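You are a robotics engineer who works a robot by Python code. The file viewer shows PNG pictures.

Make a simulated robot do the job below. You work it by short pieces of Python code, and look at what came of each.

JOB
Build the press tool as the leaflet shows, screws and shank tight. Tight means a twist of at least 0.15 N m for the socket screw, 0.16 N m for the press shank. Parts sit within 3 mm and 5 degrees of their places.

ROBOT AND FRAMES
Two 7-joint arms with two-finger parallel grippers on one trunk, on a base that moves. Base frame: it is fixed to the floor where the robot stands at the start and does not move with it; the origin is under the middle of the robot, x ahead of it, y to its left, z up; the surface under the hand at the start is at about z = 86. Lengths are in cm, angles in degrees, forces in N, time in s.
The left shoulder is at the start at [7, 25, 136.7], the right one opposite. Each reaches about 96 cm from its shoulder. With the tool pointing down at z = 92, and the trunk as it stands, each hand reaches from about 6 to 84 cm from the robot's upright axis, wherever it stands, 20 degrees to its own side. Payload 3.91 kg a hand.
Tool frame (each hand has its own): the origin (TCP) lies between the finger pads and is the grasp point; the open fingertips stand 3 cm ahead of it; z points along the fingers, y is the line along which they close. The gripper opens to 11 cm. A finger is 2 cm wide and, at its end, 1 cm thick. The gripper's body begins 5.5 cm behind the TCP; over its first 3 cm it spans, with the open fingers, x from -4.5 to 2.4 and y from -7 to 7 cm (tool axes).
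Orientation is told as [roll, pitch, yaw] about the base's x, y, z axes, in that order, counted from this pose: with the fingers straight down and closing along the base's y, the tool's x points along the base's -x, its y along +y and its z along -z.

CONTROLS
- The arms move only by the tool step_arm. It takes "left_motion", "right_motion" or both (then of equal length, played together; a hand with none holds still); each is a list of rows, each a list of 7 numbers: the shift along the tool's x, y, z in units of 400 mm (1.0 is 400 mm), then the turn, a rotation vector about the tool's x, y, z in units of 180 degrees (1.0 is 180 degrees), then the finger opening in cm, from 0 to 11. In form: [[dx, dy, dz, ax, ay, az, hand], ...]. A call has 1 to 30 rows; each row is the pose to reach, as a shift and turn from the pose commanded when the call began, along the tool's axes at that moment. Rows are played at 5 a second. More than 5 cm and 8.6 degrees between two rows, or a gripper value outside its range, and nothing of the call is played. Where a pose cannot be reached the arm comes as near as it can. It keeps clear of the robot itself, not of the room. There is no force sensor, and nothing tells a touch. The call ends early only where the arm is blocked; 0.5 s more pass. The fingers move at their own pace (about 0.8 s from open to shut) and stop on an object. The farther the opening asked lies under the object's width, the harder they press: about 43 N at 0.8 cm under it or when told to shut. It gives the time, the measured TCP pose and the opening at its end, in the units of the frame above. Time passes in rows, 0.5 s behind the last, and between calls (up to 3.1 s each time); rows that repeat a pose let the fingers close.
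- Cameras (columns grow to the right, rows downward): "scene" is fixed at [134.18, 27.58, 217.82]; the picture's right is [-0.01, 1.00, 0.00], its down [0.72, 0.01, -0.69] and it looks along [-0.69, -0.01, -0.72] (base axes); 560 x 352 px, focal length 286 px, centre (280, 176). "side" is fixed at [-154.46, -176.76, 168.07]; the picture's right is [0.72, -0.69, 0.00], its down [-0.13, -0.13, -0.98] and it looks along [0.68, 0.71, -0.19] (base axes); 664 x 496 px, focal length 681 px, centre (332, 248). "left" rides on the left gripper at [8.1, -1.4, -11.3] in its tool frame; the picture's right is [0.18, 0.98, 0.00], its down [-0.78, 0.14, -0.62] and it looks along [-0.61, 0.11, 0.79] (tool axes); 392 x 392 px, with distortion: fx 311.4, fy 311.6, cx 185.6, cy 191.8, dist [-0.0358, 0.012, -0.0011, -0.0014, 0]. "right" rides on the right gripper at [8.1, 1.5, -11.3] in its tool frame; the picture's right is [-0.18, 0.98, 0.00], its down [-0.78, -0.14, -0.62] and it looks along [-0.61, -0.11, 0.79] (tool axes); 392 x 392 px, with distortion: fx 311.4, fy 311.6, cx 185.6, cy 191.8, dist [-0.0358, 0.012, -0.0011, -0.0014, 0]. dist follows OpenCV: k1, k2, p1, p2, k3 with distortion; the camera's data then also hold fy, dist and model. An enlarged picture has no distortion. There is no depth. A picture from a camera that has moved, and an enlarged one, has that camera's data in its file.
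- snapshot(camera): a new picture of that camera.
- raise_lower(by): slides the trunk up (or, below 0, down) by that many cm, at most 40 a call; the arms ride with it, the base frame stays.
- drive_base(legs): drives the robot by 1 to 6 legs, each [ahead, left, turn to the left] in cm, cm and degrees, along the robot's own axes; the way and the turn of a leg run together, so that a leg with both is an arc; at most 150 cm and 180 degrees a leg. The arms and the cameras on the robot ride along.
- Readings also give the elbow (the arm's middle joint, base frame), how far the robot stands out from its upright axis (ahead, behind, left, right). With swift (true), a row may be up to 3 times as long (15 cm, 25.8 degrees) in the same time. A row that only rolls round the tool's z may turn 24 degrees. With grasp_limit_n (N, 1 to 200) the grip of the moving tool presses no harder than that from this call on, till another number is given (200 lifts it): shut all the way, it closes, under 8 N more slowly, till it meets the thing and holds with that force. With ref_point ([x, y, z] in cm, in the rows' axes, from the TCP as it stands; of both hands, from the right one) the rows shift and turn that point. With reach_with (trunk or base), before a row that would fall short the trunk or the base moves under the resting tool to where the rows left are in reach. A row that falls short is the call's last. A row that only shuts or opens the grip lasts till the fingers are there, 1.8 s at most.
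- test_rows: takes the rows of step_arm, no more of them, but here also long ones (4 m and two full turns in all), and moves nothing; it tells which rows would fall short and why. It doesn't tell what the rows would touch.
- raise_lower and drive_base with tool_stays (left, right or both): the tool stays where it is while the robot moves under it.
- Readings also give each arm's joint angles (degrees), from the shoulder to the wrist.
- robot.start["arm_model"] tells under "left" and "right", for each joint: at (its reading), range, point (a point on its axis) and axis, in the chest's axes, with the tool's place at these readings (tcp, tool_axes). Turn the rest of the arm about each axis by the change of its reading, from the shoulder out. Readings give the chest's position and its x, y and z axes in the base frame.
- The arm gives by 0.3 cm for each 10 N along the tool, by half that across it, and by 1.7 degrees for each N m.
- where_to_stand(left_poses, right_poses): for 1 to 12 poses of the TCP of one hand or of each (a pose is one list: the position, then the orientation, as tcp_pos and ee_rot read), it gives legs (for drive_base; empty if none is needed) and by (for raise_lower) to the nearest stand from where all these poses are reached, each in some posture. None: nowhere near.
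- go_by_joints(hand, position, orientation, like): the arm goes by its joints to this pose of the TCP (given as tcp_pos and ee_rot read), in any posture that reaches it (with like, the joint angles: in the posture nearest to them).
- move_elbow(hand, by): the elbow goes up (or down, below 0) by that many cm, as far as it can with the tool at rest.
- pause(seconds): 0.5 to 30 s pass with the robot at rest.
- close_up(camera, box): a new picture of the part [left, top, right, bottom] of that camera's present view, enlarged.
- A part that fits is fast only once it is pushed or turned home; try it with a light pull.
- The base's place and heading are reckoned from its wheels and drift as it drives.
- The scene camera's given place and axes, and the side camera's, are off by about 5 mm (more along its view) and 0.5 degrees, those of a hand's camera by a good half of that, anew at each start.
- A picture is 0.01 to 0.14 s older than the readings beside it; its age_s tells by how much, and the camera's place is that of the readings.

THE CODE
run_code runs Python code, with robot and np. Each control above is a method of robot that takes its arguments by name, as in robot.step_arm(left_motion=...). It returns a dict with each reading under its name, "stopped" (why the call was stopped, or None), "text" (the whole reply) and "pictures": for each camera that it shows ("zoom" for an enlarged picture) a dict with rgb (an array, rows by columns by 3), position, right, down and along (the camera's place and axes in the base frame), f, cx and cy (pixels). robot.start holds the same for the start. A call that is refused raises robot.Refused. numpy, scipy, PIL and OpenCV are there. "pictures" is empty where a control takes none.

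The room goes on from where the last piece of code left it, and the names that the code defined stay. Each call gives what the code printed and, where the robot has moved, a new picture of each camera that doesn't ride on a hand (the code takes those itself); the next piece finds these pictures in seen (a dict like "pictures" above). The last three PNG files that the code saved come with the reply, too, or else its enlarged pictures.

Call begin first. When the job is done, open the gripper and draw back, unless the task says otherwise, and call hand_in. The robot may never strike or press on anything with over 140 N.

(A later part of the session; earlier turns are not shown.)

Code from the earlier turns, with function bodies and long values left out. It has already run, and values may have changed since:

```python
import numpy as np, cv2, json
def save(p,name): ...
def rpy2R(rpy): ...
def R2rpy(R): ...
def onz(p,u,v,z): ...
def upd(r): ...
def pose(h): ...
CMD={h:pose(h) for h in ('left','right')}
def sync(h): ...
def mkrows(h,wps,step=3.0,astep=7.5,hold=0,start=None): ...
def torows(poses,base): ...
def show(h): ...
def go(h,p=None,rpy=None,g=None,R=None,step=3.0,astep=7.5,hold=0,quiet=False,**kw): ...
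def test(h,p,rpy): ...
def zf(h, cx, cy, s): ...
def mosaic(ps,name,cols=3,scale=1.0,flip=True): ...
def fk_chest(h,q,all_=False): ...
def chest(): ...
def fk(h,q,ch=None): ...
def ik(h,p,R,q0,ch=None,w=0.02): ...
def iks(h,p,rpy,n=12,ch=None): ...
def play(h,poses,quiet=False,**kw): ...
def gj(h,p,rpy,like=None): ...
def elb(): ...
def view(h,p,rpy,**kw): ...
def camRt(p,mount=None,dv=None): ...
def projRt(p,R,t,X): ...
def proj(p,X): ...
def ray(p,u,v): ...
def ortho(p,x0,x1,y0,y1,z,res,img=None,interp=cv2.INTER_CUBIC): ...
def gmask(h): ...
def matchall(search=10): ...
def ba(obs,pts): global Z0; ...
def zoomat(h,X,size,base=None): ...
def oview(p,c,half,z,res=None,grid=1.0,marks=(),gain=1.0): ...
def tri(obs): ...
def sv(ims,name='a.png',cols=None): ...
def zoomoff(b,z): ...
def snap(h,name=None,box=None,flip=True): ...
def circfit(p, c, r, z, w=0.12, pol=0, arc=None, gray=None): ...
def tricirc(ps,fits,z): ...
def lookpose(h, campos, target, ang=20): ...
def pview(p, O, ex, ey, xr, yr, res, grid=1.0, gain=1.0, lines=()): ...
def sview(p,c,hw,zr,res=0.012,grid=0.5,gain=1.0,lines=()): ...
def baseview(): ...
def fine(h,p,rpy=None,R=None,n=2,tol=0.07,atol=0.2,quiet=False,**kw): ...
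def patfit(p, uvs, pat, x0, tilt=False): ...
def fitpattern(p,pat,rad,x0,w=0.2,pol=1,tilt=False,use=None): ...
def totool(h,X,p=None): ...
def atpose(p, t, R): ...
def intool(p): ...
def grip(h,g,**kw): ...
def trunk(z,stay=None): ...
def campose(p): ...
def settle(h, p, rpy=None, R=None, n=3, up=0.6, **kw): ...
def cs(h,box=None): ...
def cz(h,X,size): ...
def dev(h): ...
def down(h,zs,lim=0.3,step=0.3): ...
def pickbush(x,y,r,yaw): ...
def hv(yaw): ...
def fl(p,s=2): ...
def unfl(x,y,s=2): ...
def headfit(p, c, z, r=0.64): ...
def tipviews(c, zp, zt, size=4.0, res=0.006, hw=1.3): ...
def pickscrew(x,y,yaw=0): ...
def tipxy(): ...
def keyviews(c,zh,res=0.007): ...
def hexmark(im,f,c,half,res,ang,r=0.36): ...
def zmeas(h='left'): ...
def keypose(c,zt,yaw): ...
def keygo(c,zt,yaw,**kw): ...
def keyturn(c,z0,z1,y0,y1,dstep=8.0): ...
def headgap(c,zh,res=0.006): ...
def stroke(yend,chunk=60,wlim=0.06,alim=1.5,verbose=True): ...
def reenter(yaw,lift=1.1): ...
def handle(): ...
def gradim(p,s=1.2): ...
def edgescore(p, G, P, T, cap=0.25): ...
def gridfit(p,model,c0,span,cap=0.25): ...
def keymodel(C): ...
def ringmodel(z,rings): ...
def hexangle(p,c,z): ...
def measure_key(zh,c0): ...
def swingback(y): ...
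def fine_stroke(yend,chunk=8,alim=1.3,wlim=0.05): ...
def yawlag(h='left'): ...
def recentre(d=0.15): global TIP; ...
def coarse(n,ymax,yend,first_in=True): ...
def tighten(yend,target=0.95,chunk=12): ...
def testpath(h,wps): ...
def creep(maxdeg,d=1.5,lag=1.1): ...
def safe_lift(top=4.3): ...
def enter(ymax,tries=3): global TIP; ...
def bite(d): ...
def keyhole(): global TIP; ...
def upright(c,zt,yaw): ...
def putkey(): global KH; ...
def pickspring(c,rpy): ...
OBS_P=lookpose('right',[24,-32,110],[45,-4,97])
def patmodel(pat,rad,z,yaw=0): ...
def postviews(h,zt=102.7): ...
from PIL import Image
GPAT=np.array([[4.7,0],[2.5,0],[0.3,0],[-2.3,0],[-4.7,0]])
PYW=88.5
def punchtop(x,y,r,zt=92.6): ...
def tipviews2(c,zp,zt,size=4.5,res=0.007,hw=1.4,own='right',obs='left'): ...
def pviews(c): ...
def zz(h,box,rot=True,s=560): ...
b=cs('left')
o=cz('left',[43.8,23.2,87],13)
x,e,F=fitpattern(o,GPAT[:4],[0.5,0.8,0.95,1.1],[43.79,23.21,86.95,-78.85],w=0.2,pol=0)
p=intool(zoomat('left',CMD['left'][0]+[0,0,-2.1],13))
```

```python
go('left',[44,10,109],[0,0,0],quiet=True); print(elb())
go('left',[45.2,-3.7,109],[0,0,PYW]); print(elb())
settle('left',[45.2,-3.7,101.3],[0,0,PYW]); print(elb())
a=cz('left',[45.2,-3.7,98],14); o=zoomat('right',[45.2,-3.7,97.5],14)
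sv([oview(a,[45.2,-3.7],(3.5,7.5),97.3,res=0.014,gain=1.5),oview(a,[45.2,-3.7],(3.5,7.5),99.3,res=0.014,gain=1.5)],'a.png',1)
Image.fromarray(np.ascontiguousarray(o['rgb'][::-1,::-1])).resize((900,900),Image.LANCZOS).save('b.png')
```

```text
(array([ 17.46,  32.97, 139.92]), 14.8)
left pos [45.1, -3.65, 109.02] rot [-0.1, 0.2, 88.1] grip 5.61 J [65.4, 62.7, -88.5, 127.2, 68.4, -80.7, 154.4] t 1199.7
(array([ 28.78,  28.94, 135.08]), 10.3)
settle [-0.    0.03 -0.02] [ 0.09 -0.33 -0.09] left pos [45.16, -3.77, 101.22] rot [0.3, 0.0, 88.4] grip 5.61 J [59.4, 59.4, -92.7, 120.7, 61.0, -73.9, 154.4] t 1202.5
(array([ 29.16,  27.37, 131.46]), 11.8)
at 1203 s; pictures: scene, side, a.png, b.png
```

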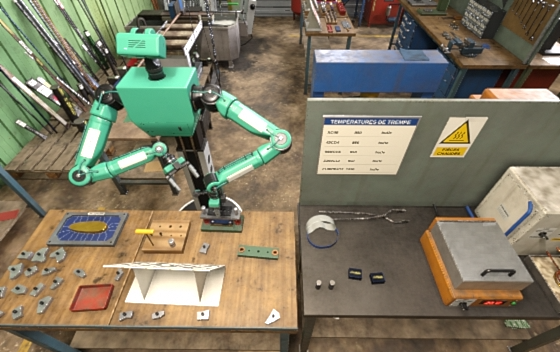

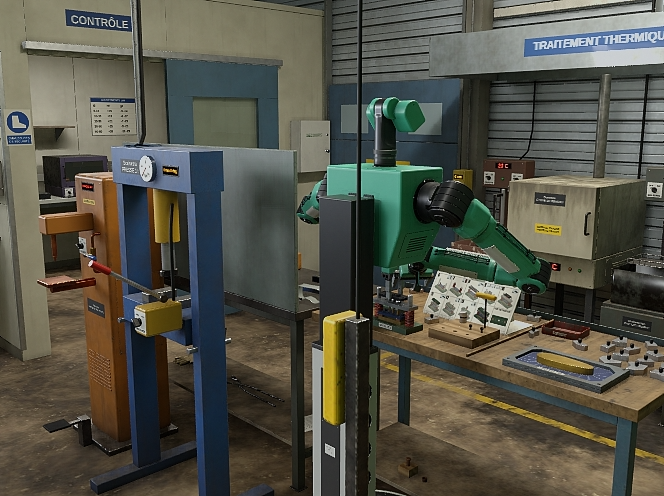

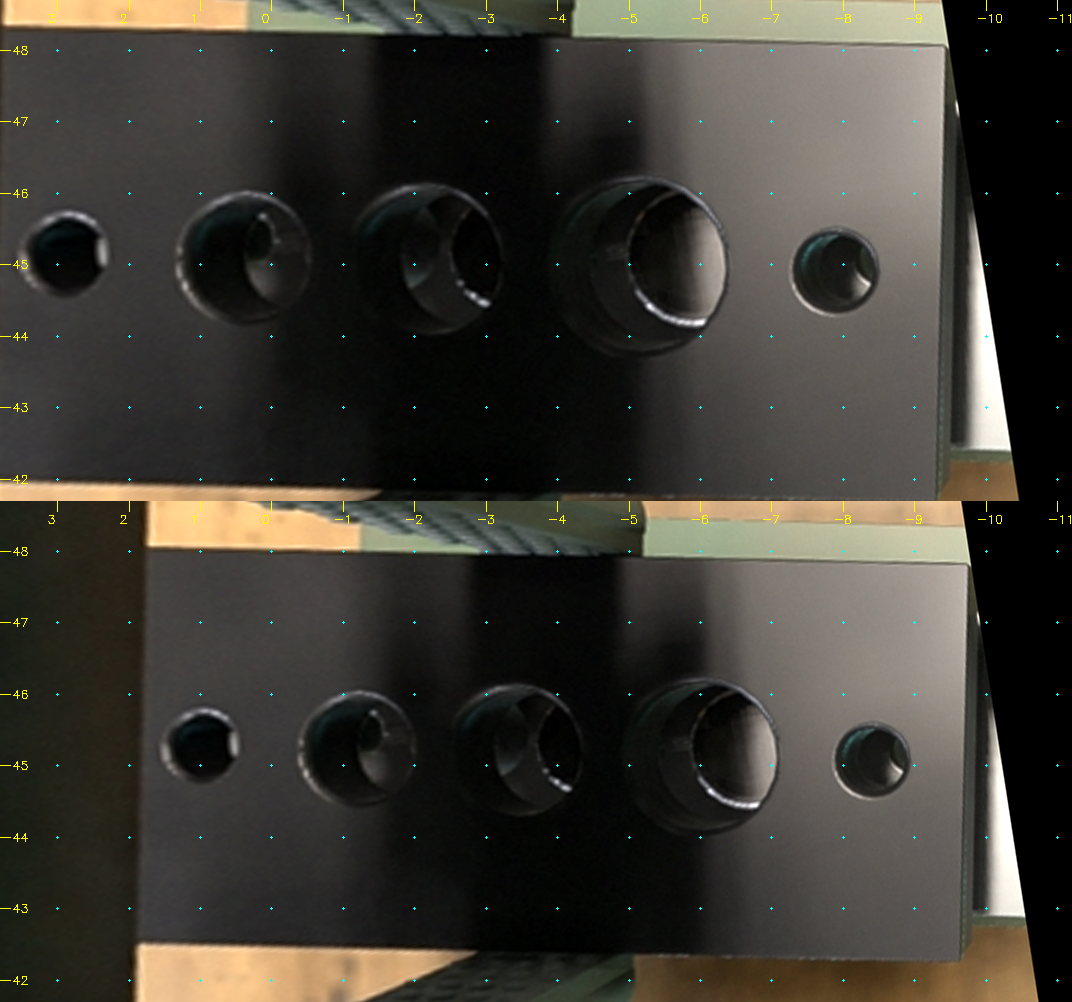

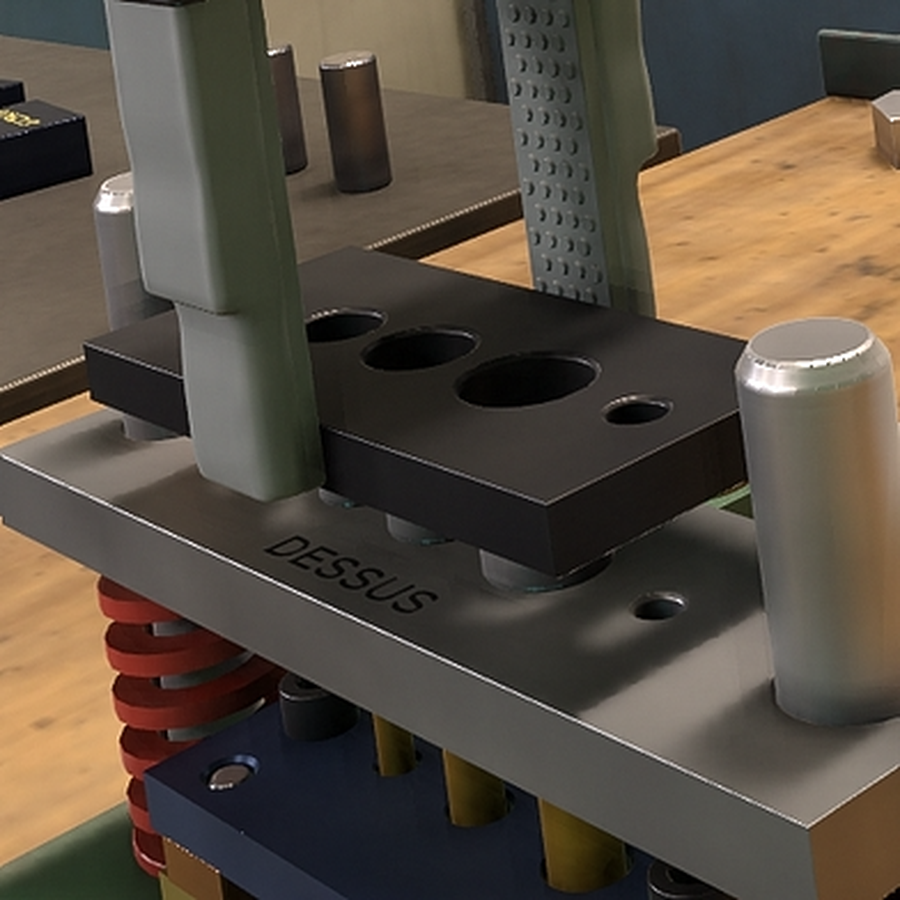

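```python
c=[45.05,-8.4]; o=zoomat('right',[*c,97.8],6)
c2=[45.12,-6.0]; o2=zoomat('right',[*c2,97.8],6)
oo=camRt(o)[1]; d=np.array([c[0]-oo[0],c[1]-oo[1]]); d/=np.linalg.norm(d); print('right dir',np.round([d[1],-d[0]],2))
a=cz('left',[45.1,-6,97.5],5)
sv([sview(o,c,1.5,(95.3,100.3),res=0.008,gain=2.0),sview(o2,c2,1.6,(95.3,100.3),res=0.008,gain=2.0),oview(a,c2,2.0,97.3,res=0.008,grid=0.5,gain=2.5)],'a.png',3)
```

```text
right dir [ 0.75 -0.66]
at 1203 s; pictures: a.png
```

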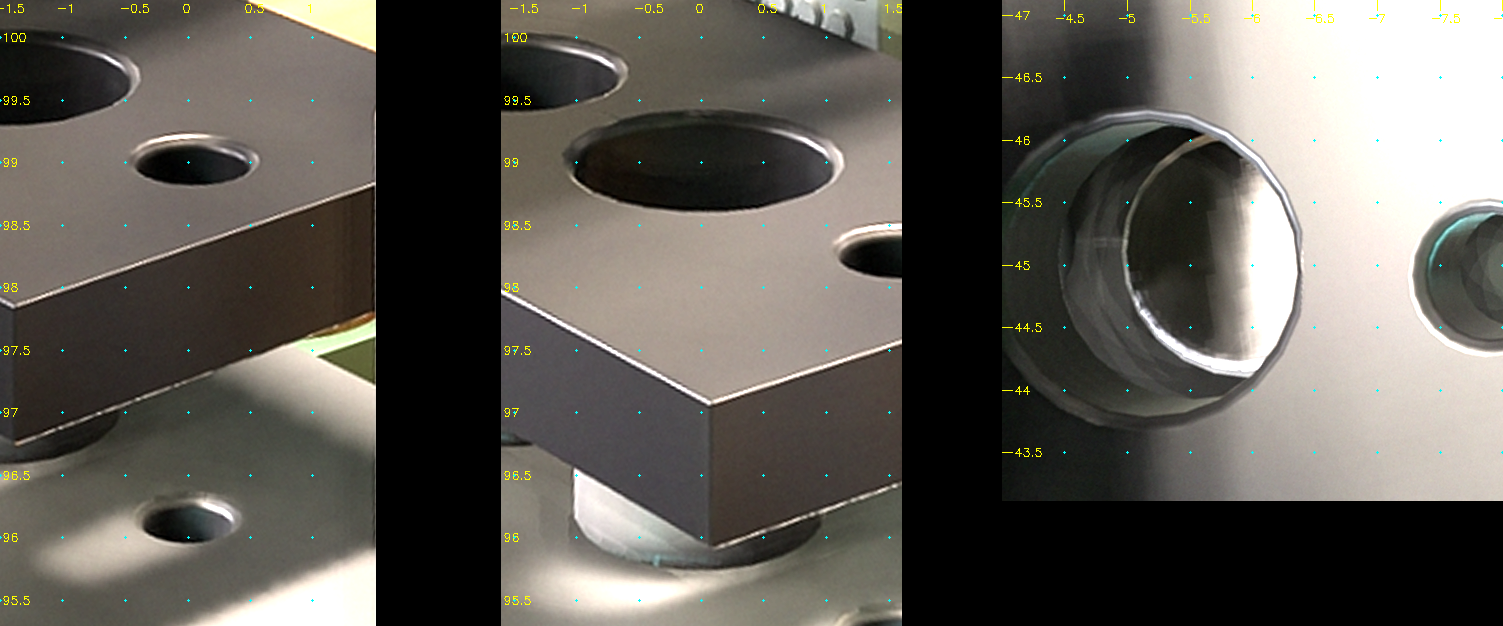

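```python
go('left',CMD['left'][0]+[-0.02,0.04,0],quiet=True)
ok=down('left',[100.7,100.4,100.15,99.9,99.6,99.45,99.3],lim=0.22,step=0.3); show('left')
o=zoomat('right',[45.2,-3.7,97.5],14)
Image.fromarray(np.ascontiguousarray(o['rgb'][::-1,::-1])).resize((900,900),Image.LANCZOS).save('b.png')
```

```text
100.7 [-0.09 -0.02 -0.07] [ 0.   0.3 -0.1]
100.4 [-0.06 -0.03  0.05] [ 0.   0.3 -0.1]
100.15 [ 0.04 -0.01  0.04] [ 0.   0.3 -0.1]
99.9 [-0.05 -0.06 -0.05] [ 0.   0.3 -0.1]
99.6 [ 0.04 -0.02  0.03] [ 0.   0.3 -0.1]
99.45 [ 0.06  0.02 -0.06] [ 0.1  0.5 -0.1]
99.3 [0.06 0.02 0.09] [ 0.1  0.5 -0.1]
left pos [45.24, -3.64, 99.39] rot [0.5, -0.1, 88.4] grip 5.61 J [57.7, 58.6, -93.2, 118.9, 59.5, -72.4, 154.2] t 1206.5
at 1207 s; pictures: scene, side, b.png
```

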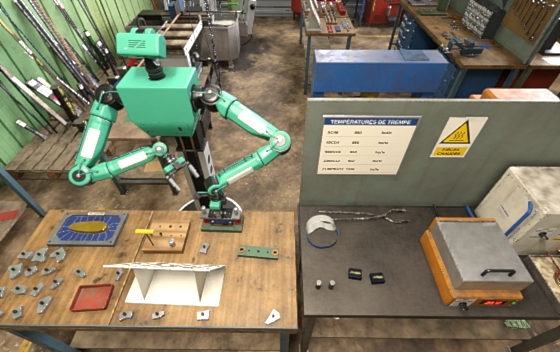

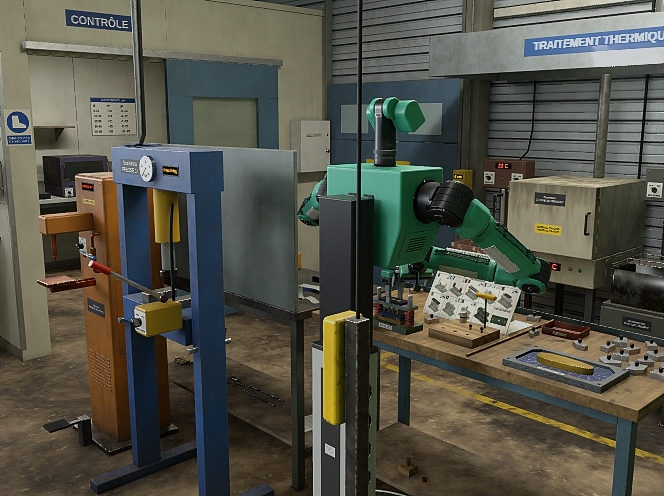

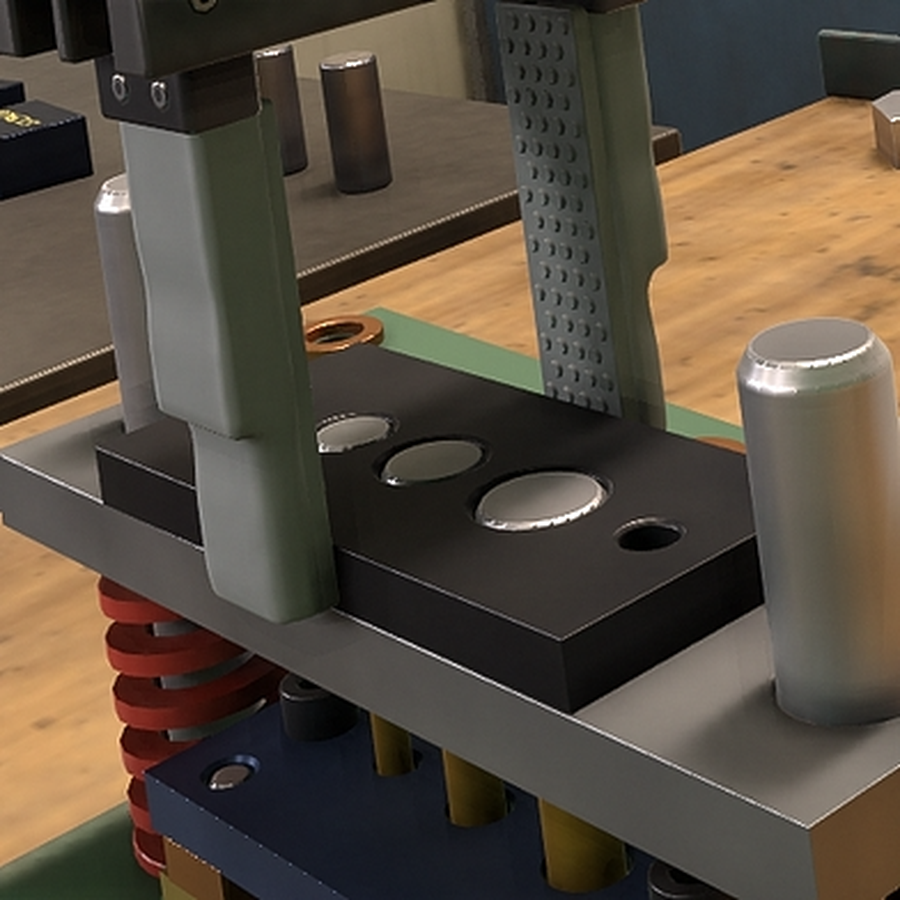

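```python
grip('left',7.5)
go('left',CMD['left'][0]+[0,0,5.5],step=1.5)
a=cz('left',[45.2,-3.7,97.3],14)
x,e,F=fitpattern(a,GPAT,[0.5,0.8,0.95,1.1,0.5],[45.17,-3.66,97.35,88.5],w=0.12,pol=0); print(x.round(3),e); print(np.round(F,3))
sv([oview(a,[45.2,-3.7],(3.5,7.5),97.35,res=0.014,gain=1.8)],'a.png',1)
b=cs('left'); Image.fromarray(b['rgb']).resize((784,784)).save('b.png')
```

```text
grip left 7.51 [44.98, -3.64, 99.15] [0.1, 0.1, 88.4]
left pos [45.11, -3.74, 104.73] rot [0.0, 0.1, 88.4] grip 7.51 J [62.0, 61.1, -90.9, 123.8, 64.1, -76.9, 154.5] t 1208.5
[45.149 -3.591 97.239 88.933] 0.5346665183179481
[[ 4.5217e+01  1.1280e+00  4.7600e-01  1.0000e-02]
 [ 4.5194e+01 -1.1170e+00  8.0800e-01  1.2000e-02]
 [ 4.5198e+01 -3.3120e+00  9.4100e-01  8.0000e-03]
 [ 4.5093e+01 -5.9130e+00  1.0960e+00  1.0000e-02]
 [ 4.5059e+01 -8.2810e+00  4.8900e-01  9.0000e-03]]
at 1209 s; pictures: scene, side, a.png, b.png
```

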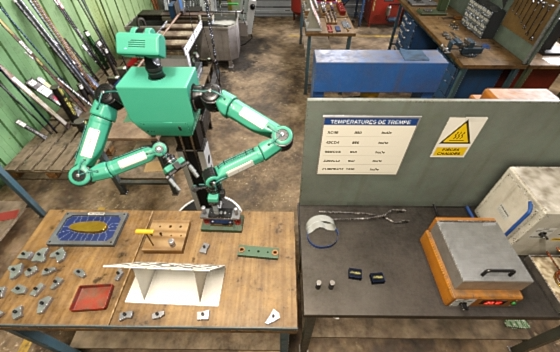

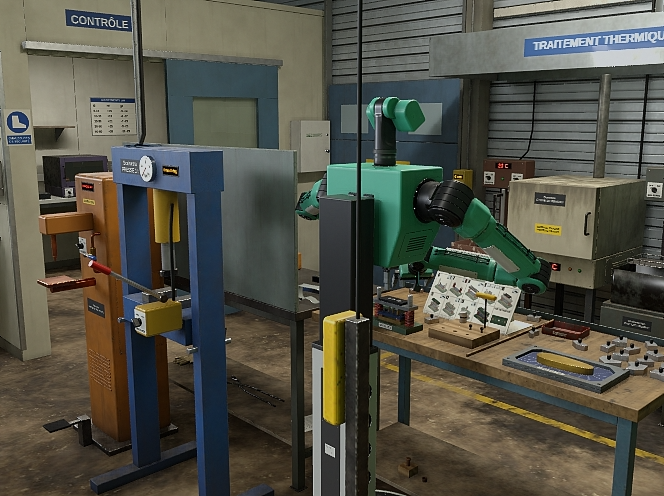

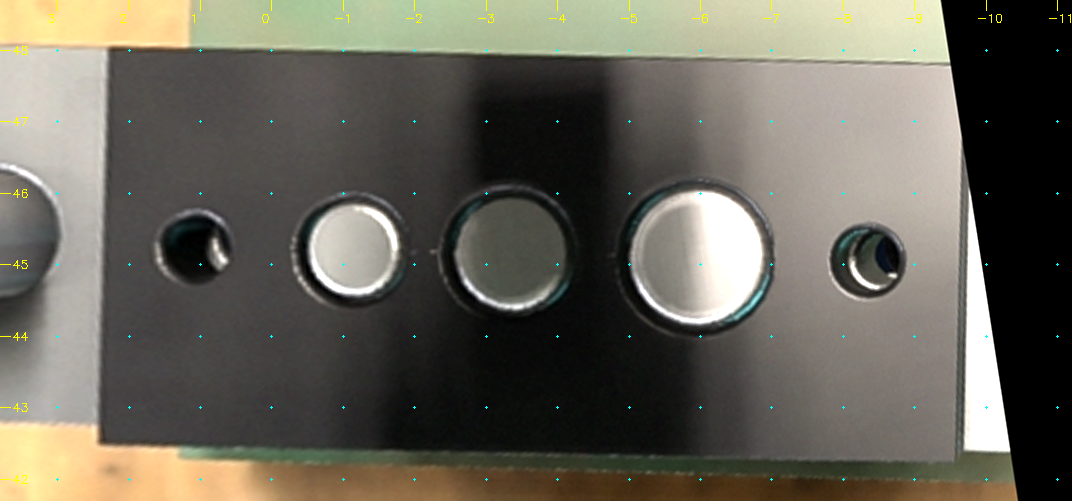

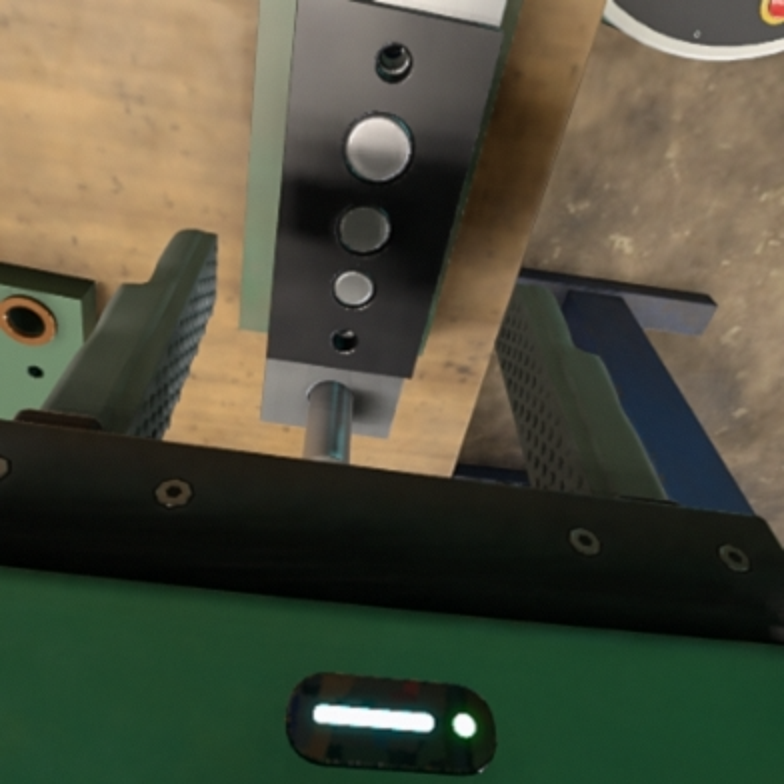

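```python
BP_L=x.copy()
go('left',[45.2,-3.7,110],quiet=True)
print(testpath('left',[([52,6,110],[0,0,0]),([62,14,110],[0,0,-95]),([62.5,16.5,89.5],[0,0,-95])]))
go('left',[52,6,110],[0,0,0],quiet=True); print(elb())
go('left',[62,14,108],[0,0,-95],g=11); print(elb())
go('left',[62,19.5,108],[0,0,-95]); print(elb())
b=cs('left'); Image.fromarray(b['rgb']).resize((784,784)).save('b.png')
sv([oview(b,[62,16.5],(6,13),88.2,res=0.025,grid=1)],'a.png',1)
```

```text
left hand would fall short: row 2, 3 (row 2: joint 6, 7 at its end (1 is at the shoulder); short by 5.1 cm and 108.0 degrees; another posture of the arm reaches the last pose; with reach_with the robot looks for a place from which the rows are in reach)
(array([ 25.62,  30.62, 137.86]), 10.0)
left pos [62.0, 13.93, 107.99] rot [-0.1, -0.2, -95.3] grip 11.0 J [74.9, 62.7, -92.8, 89.7, 83.0, -73.6, -67.0] t 1215.4
(array([ 29.49,  28.84, 137.97]), 10.3)
left pos [61.95, 19.41, 107.94] rot [-0.1, -0.2, -95.1] grip 11.0 J [75.8, 65.6, -94.0, 85.1, 85.5, -72.5, -74.5] t 1216.3
(array([ 27.71,  29.67, 138.33]), 9.9)
at 1216 s; pictures: scene, side, b.png, a.png
```

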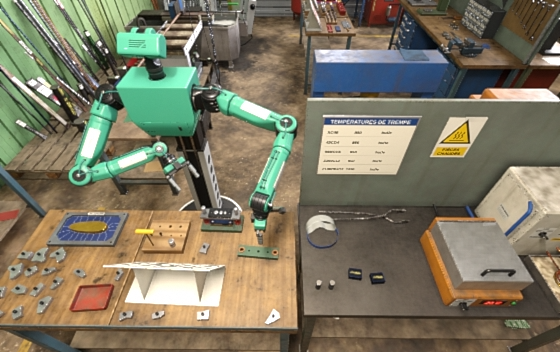

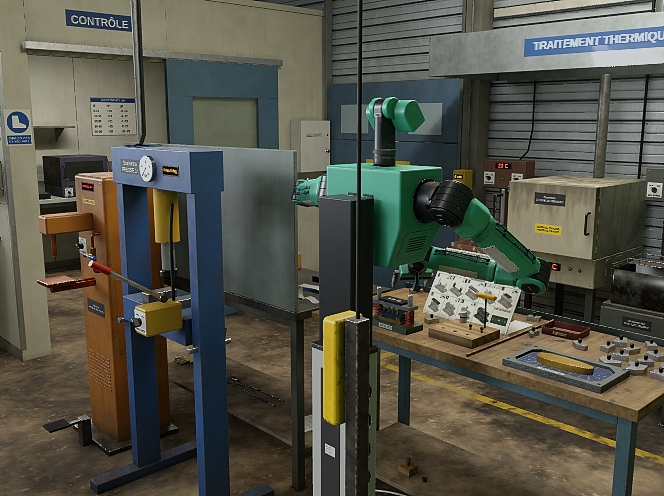

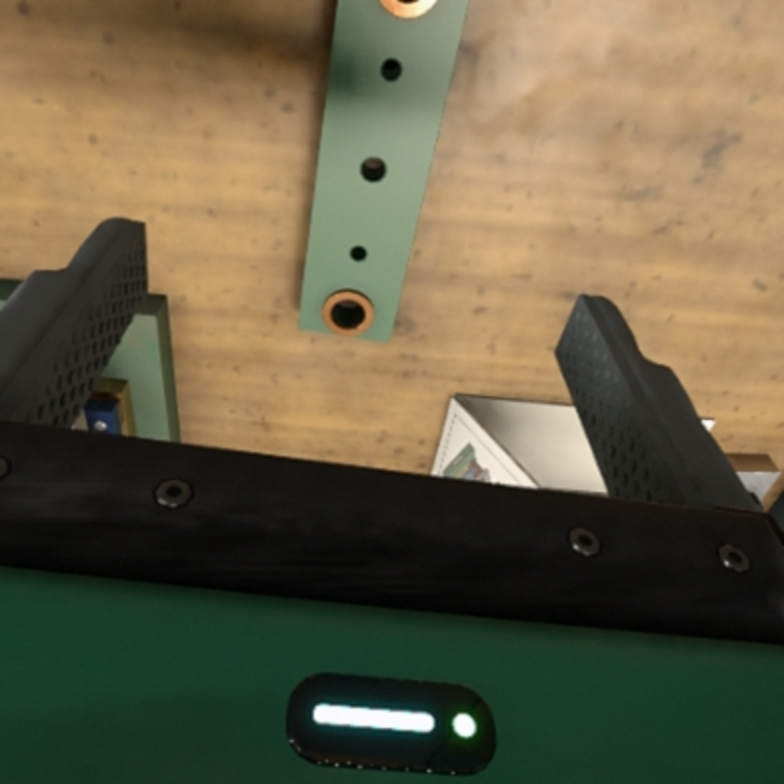

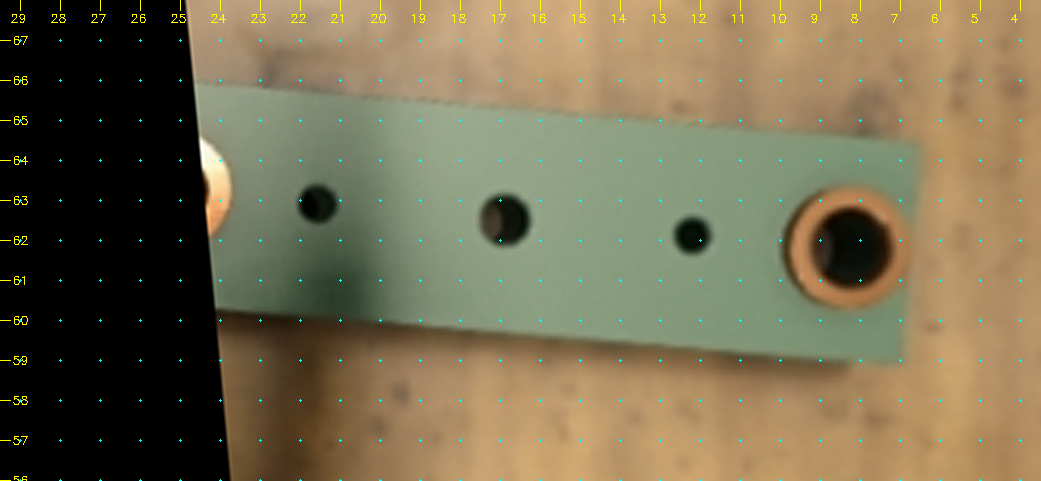

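```python
ims=[]
for c in ([63.2,25.3],[61.8,8.4]):
    go('left',[c[0]+0.0,c[1]-1.5,97],[0,0,-95],quiet=True); print(elb())
    a=cz('left',[*c,88.5],5)
    f=circfit(a,c,1.0,88.5,w=0.25,pol=1); f2=circfit(a,f,1.5,88.5,w=0.2,pol=0); print(f,f2)
    ims.append(oview(a,c,2.2,88.5,res=0.008,grid=0.5,gain=1.0))
sv(ims,'a.png',2)
```

```text
(array([ 30.49,  27.19, 133.61]), 11.8)
[6.30977689e+01 2.53571734e+01 1.12237719e+00 1.95402074e-02] [6.30883791e+01 2.51165638e+01 1.50038143e+00 2.17685369e-02]
(array([ 33.25,  24.86, 132.85]), 14.1)
[6.18038999e+01 8.33430390e+00 1.03648641e+00 3.11064527e-03] [6.17921159e+01 8.32011519e+00 1.51344980e+00 8.03527592e-03]
at 1219 s; pictures: scene, side, a.png
```

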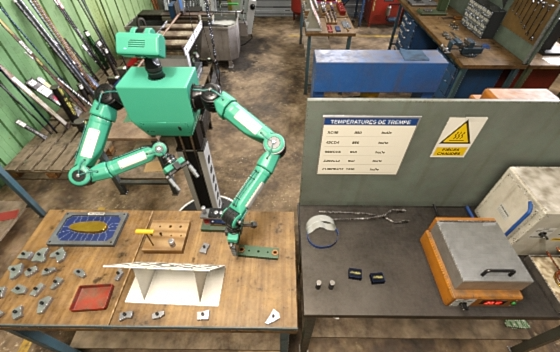

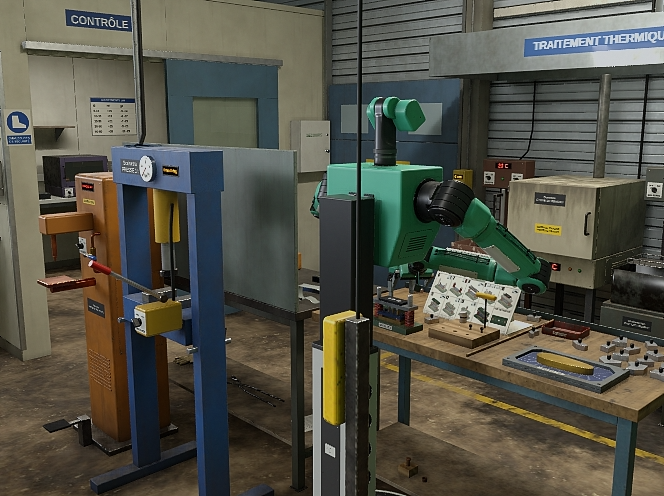

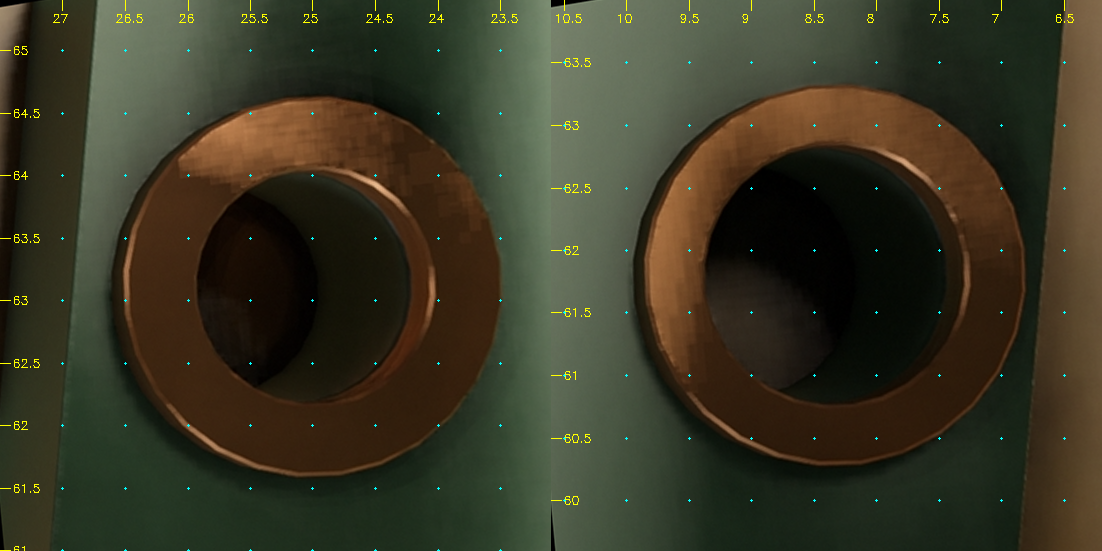

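```python
settle('left',[62.9,22.5,104],[0,0,-94.6]); print(elb())
a=cz('left',[62.5,16.8,88.3],22)
F=[]
for c,r,z,pol in (([63.1,25.1],0.94,88.5,1),([62.9,21.55],0.48,88.2,1),([62.5,16.87],0.66,88.2,1),([62.12,12.2],0.48,88.2,1),([61.8,8.32],1.04,88.5,1)):
    f=circfit(a,c,r,z,w=0.25,pol=pol); f=circfit(a,f,f[2],z,w=0.1,pol=pol); F.append(f); print(f.round(3))
F=np.array(F); print(np.linalg.norm(F[:,:2]-F[2,:2],axis=1).round(2), np.degrees(np.arctan2(*(F[4,:2]-F[0,:2])[::-1])))
sv([oview(a,[62.5,16.8],(4,11),88.2,res=0.018,grid=1,gain=1.2)],'a.png',1)
```

```text
settle [ 0.02 -0.    0.01] [ 0.    0.19 -0.1 ] left pos [62.92, 22.47, 103.9] rot [-0.2, 0.0, -94.7] grip 11.0 J [70.6, 63.3, -92.3, 76.7, 85.7, -68.9, -80.2] t 1222.4
(array([ 28.78,  28.9 , 136.79]), 10.3)
[6.3239e+01 2.5058e+01 9.1300e-01 9.0000e-03]
[6.2911e+01 2.1379e+01 4.4500e-01 9.0000e-03]
[6.2526e+01 1.6669e+01 6.1600e-01 1.7000e-02]
[6.2136e+01 1.1954e+01 4.2400e-01 1.4000e-02]
[6.1826e+01 8.1450e+00 1.0000e+00 1.3000e-02]
[8.42 4.73 0.   4.73 8.55] -94.77573033463102
at 1222 s; pictures: scene, side, a.png
```

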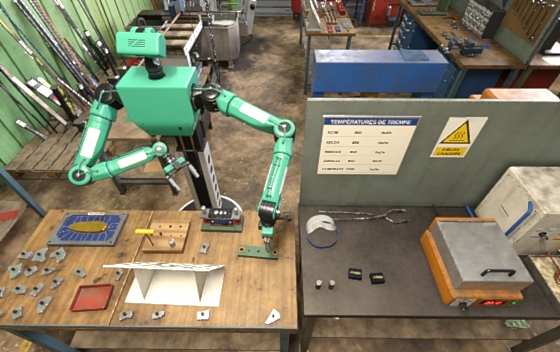

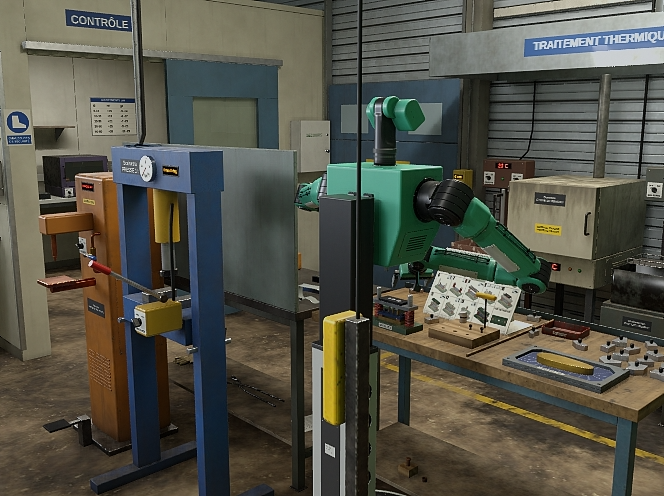

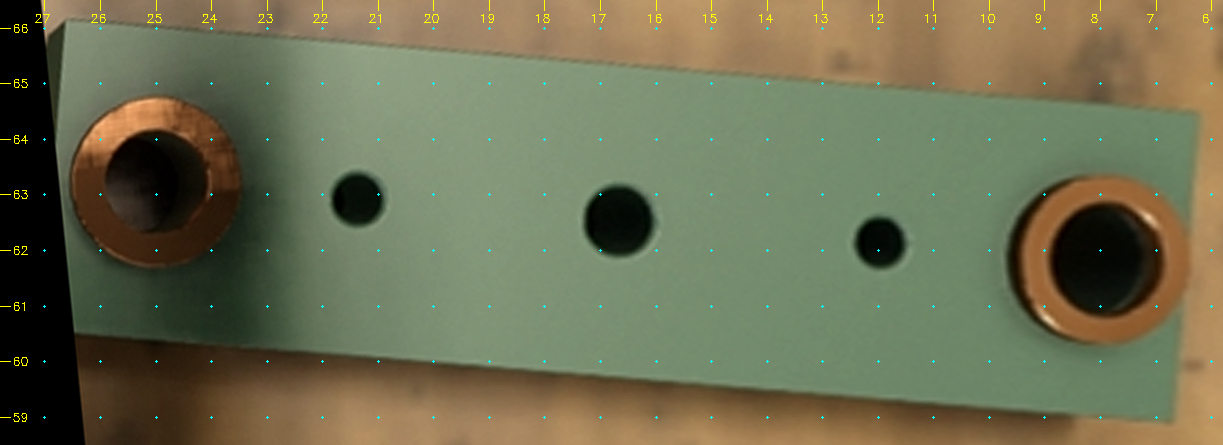

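```python
go('left',[62.53,16.72,95],[0,0,-94.78],g=7.4,quiet=True)
settle('left',[62.53,16.72,92.5],[0,0,-94.78])
a=cz('left',[62.5,16.8,88.3],13)
x,e,F=fitpattern(a,[[4.7,0],[0,0],[-4.7,0]],[0.46,0.63,0.46],[62.53,16.7,88.3,-94.78],w=0.2,pol=1); print(x.round(3),e,np.round(F,3))
assert np.hypot(x[0]-62.53,x[1]-16.7)<0.3 and abs(x[3]+94.78)<1
GT=x[2]
go('left',[x[0],x[1],89.3],[0,0,-94.78],step=1); print(elb())
grip('left',0,grasp_limit_n=200)
go('left',CMD['left'][0]+[0,0,2.5],step=0.5); print(dev('left'))
p=intool(zoomat('left',CMD['left'][0]+[0,0,-1],13))
x,e,F=fitpattern(p,[[4.7,0],[0,0],[-4.7,0]],[0.46,0.63,0.46],[0,0,GT-89.3,0],w=0.2,pol=1); print(x.round(3),e,np.round(F,3))
sv([oview(p,[0,0],(6.8,3.6),x[2],res=0.014,gain=1.3)],'a.png',1)
```

```text
settle [-0.02 -0.03  0.02] [-0.17 -0.15 -0.02] left pos [62.52, 16.65, 92.56] rot [0.0, 0.3, -94.7] grip 7.39 J [63.0, 54.2, -97.1, 71.4, 82.6, -57.6, -74.1] t 1226.6
[ 62.434  16.749  88.35  -94.897] 0.14942973575281127 [[6.2039e+01 1.2054e+01 4.3000e-01 1.1000e-02]
 [6.2425e+01 1.6747e+01 6.1100e-01 1.4000e-02]
 [6.2839e+01 2.1429e+01 4.4000e-01 7.0000e-03]]
left pos [62.66, 16.75, 89.17] rot [-0.1, 0.2, -94.7] grip 7.39 J [60.0, 51.5, -96.6, 66.6, 83.1, -55.1, -76.0] t 1227.8
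(array([ 33.12,  24.1 , 129.82]), 14.9)
grip left 5.57 [62.5, 16.81, 89.26] [-0.1, 0.2, -94.7]
left pos [62.26, 16.67, 91.68] rot [-0.3, 0.1, -94.8] grip 5.57 J [61.8, 54.0, -95.9, 71.1, 82.2, -57.7, -74.3] t 1230.7
(array([-0.17, -0.08, -0.12]), array([ 0.1,  0.3, -0. ]))
[ 0.008  0.01  -0.918 -0.07 ] 0.37473790589788364 [[ 4.749  0.025  0.457  0.013]
 [ 0.027 -0.012  0.615  0.015]
 [-4.681  0.027  0.448  0.006]]
at 1231 s; pictures: scene, side, a.png
```

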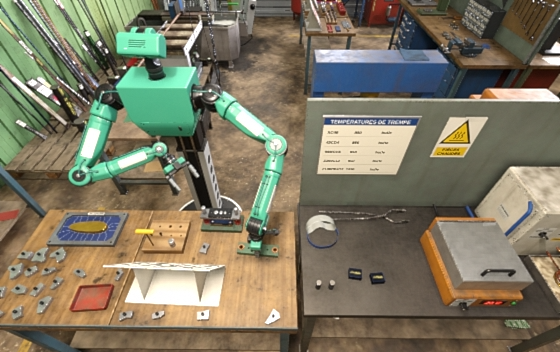

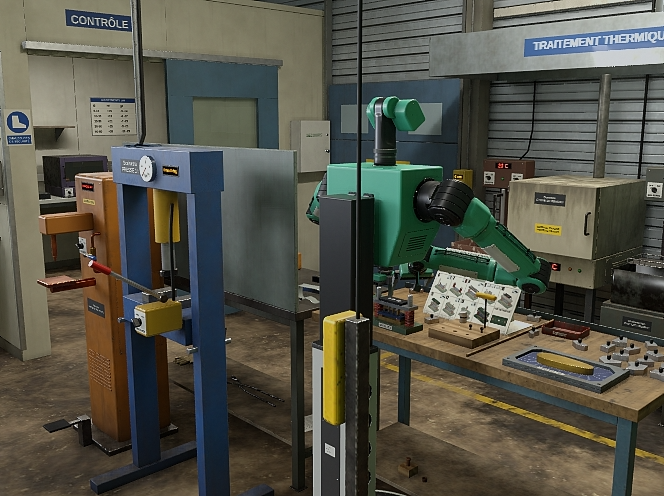

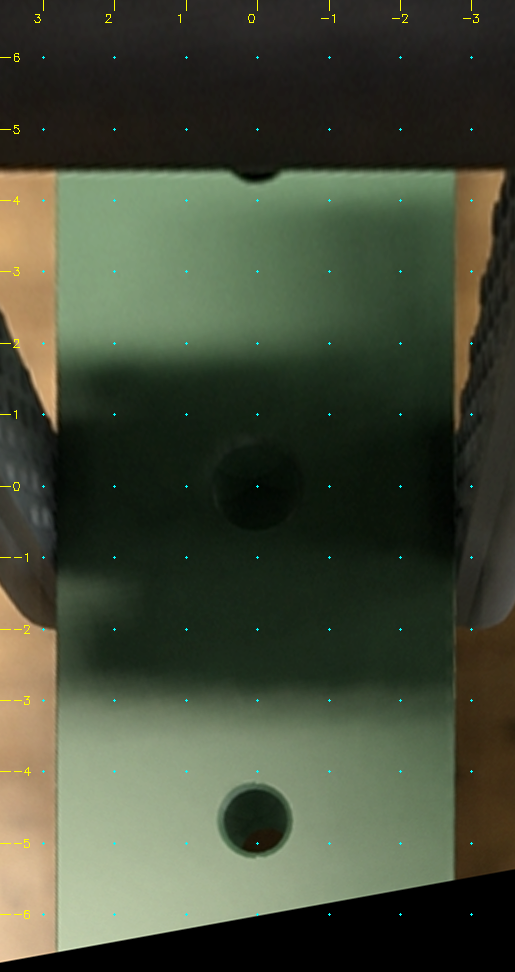

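```python
go('left',[62.4,16.7,107],step=2,quiet=True); print(elb())
go('left',[45.15,-3.62,107],[0,0,-91.45],step=2); print(elb())
settle('left',[45.15,-3.62,104.7],[0,0,-91.45]); print(dev('left'))
PC=np.array([45.15,-3.62]); u=np.array([np.cos(np.radians(88.55)),np.sin(np.radians(88.55))]); PL=PC+8.5*u; PR=PC-8.5*u
def postviews2(h):
    b=snap(h); ims=[]
    for c in (PL,PR):
        o=zoomat(h,[*c,101.5],8,b); ims.append(sview(o,c,2.2,(97.5,105.5),res=0.01,gain=1.4))
        oo=camRt(o)[1]; d=np.array([c[0]-oo[0],c[1]-oo[1]]); d/=np.linalg.norm(d); print('right dir',np.round([d[1],-d[0]],2))
    return ims
sv(postviews2('right'),'a.png',2)
z=robot.close_up(camera='side',box=[365,255,430,320])['pictures']['zoom']
sv([sview(z,c,2.2,(97.5,105.5),res=0.01,gain=1.7) for c in (PL,PR)],'b.png',2)
```

```text
(array([ 28.75,  28.92, 137.82]), 10.3)
left pos [45.15, -3.86, 106.84] rot [-0.4, 0.1, -91.7] grip 5.57 J [72.3, 61.1, -99.7, 125.6, 67.8, -75.2, -23.2] t 1236.5
(array([ 29.76,  28.37, 136.42]), 10.7)
settle [ 0.01 -0.08 -0.05] [ 0.08  0.39 -0.16] left pos [45.22, -3.78, 104.75] rot [0.0, 0.0, -91.0] grip 5.57 J [70.0, 60.7, -100.5, 124.1, 65.0, -73.1, -22.7] t 1239.7
(array([ 0.07, -0.16,  0.05]), array([-0. , -0. ,  0.5]))
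right dir [ 0.87 -0.5 ]
right dir [ 0.69 -0.72]
at 1240 s; pictures: scene, side, a.png, b.png
```

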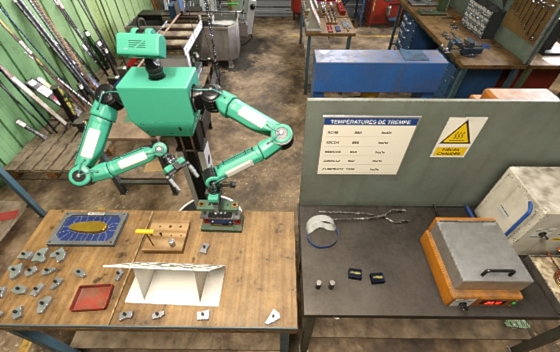

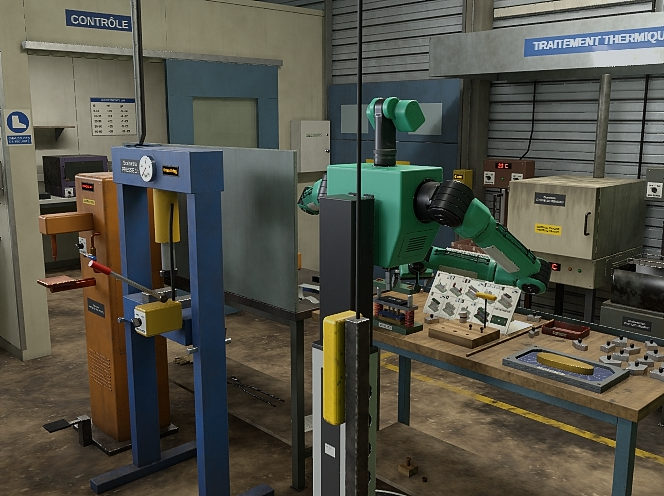

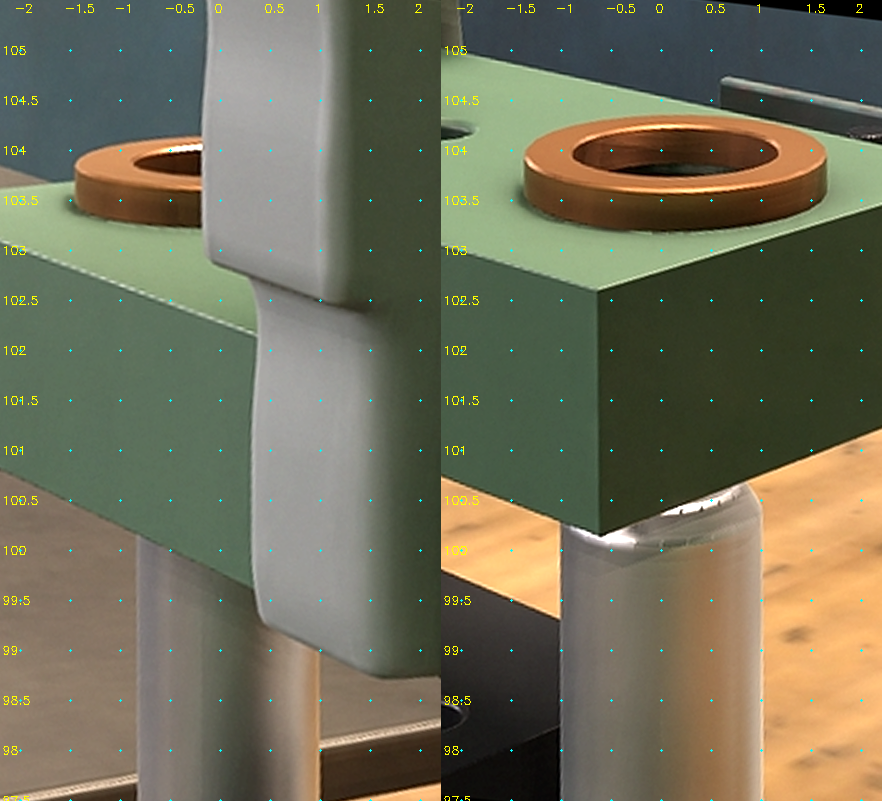

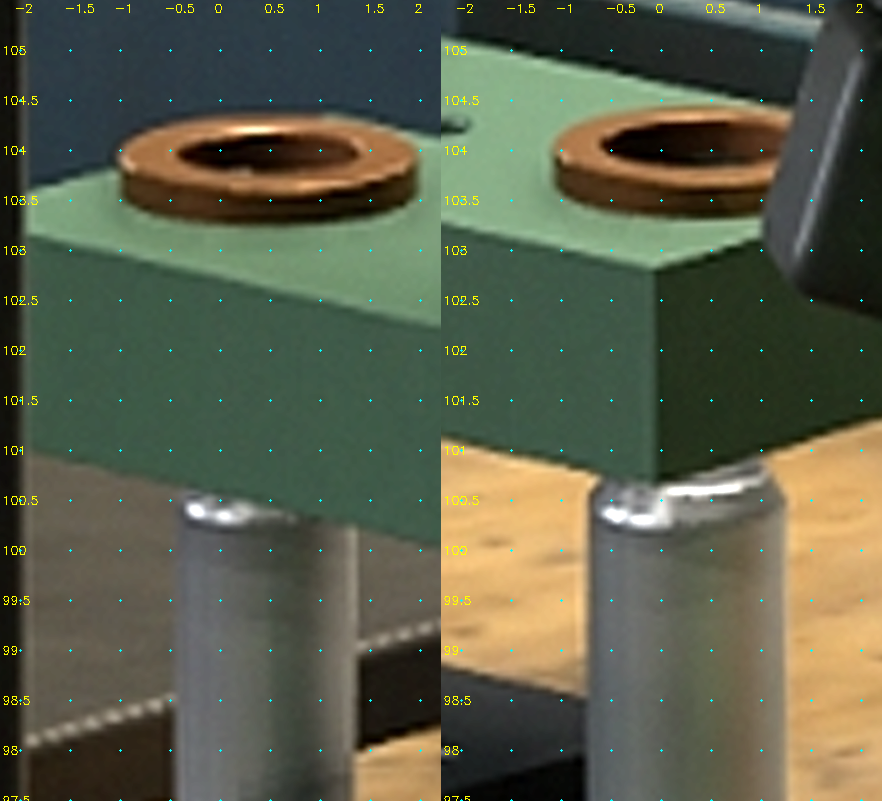

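```python
go('left',CMD['left'][0]+[0.04,0.15,0],[0,0,-92.0],hold=1); print(dev('left'))
sv(postviews2('right'),'a.png',2)
z=robot.close_up(camera='side',box=[365,255,430,320])['pictures']['zoom']
sv([sview(z,c,2.2,(97.5,105.5),res=0.01,gain=1.7) for c in (PL,PR)],'b.png',2)
```

```text
left pos [45.33, -3.51, 104.6] rot [0.4, 0.0, -91.7] grip 5.57 J [69.9, 61.1, -100.5, 124.3, 64.6, -72.8, -23.4] t 1240.3
(array([ 0.14, -0.04, -0.1 ]), array([-0. , -0.4,  0.3]))
right dir [ 0.87 -0.5 ]
right dir [ 0.69 -0.72]
at 1240 s; pictures: scene, side, a.png, b.png
```

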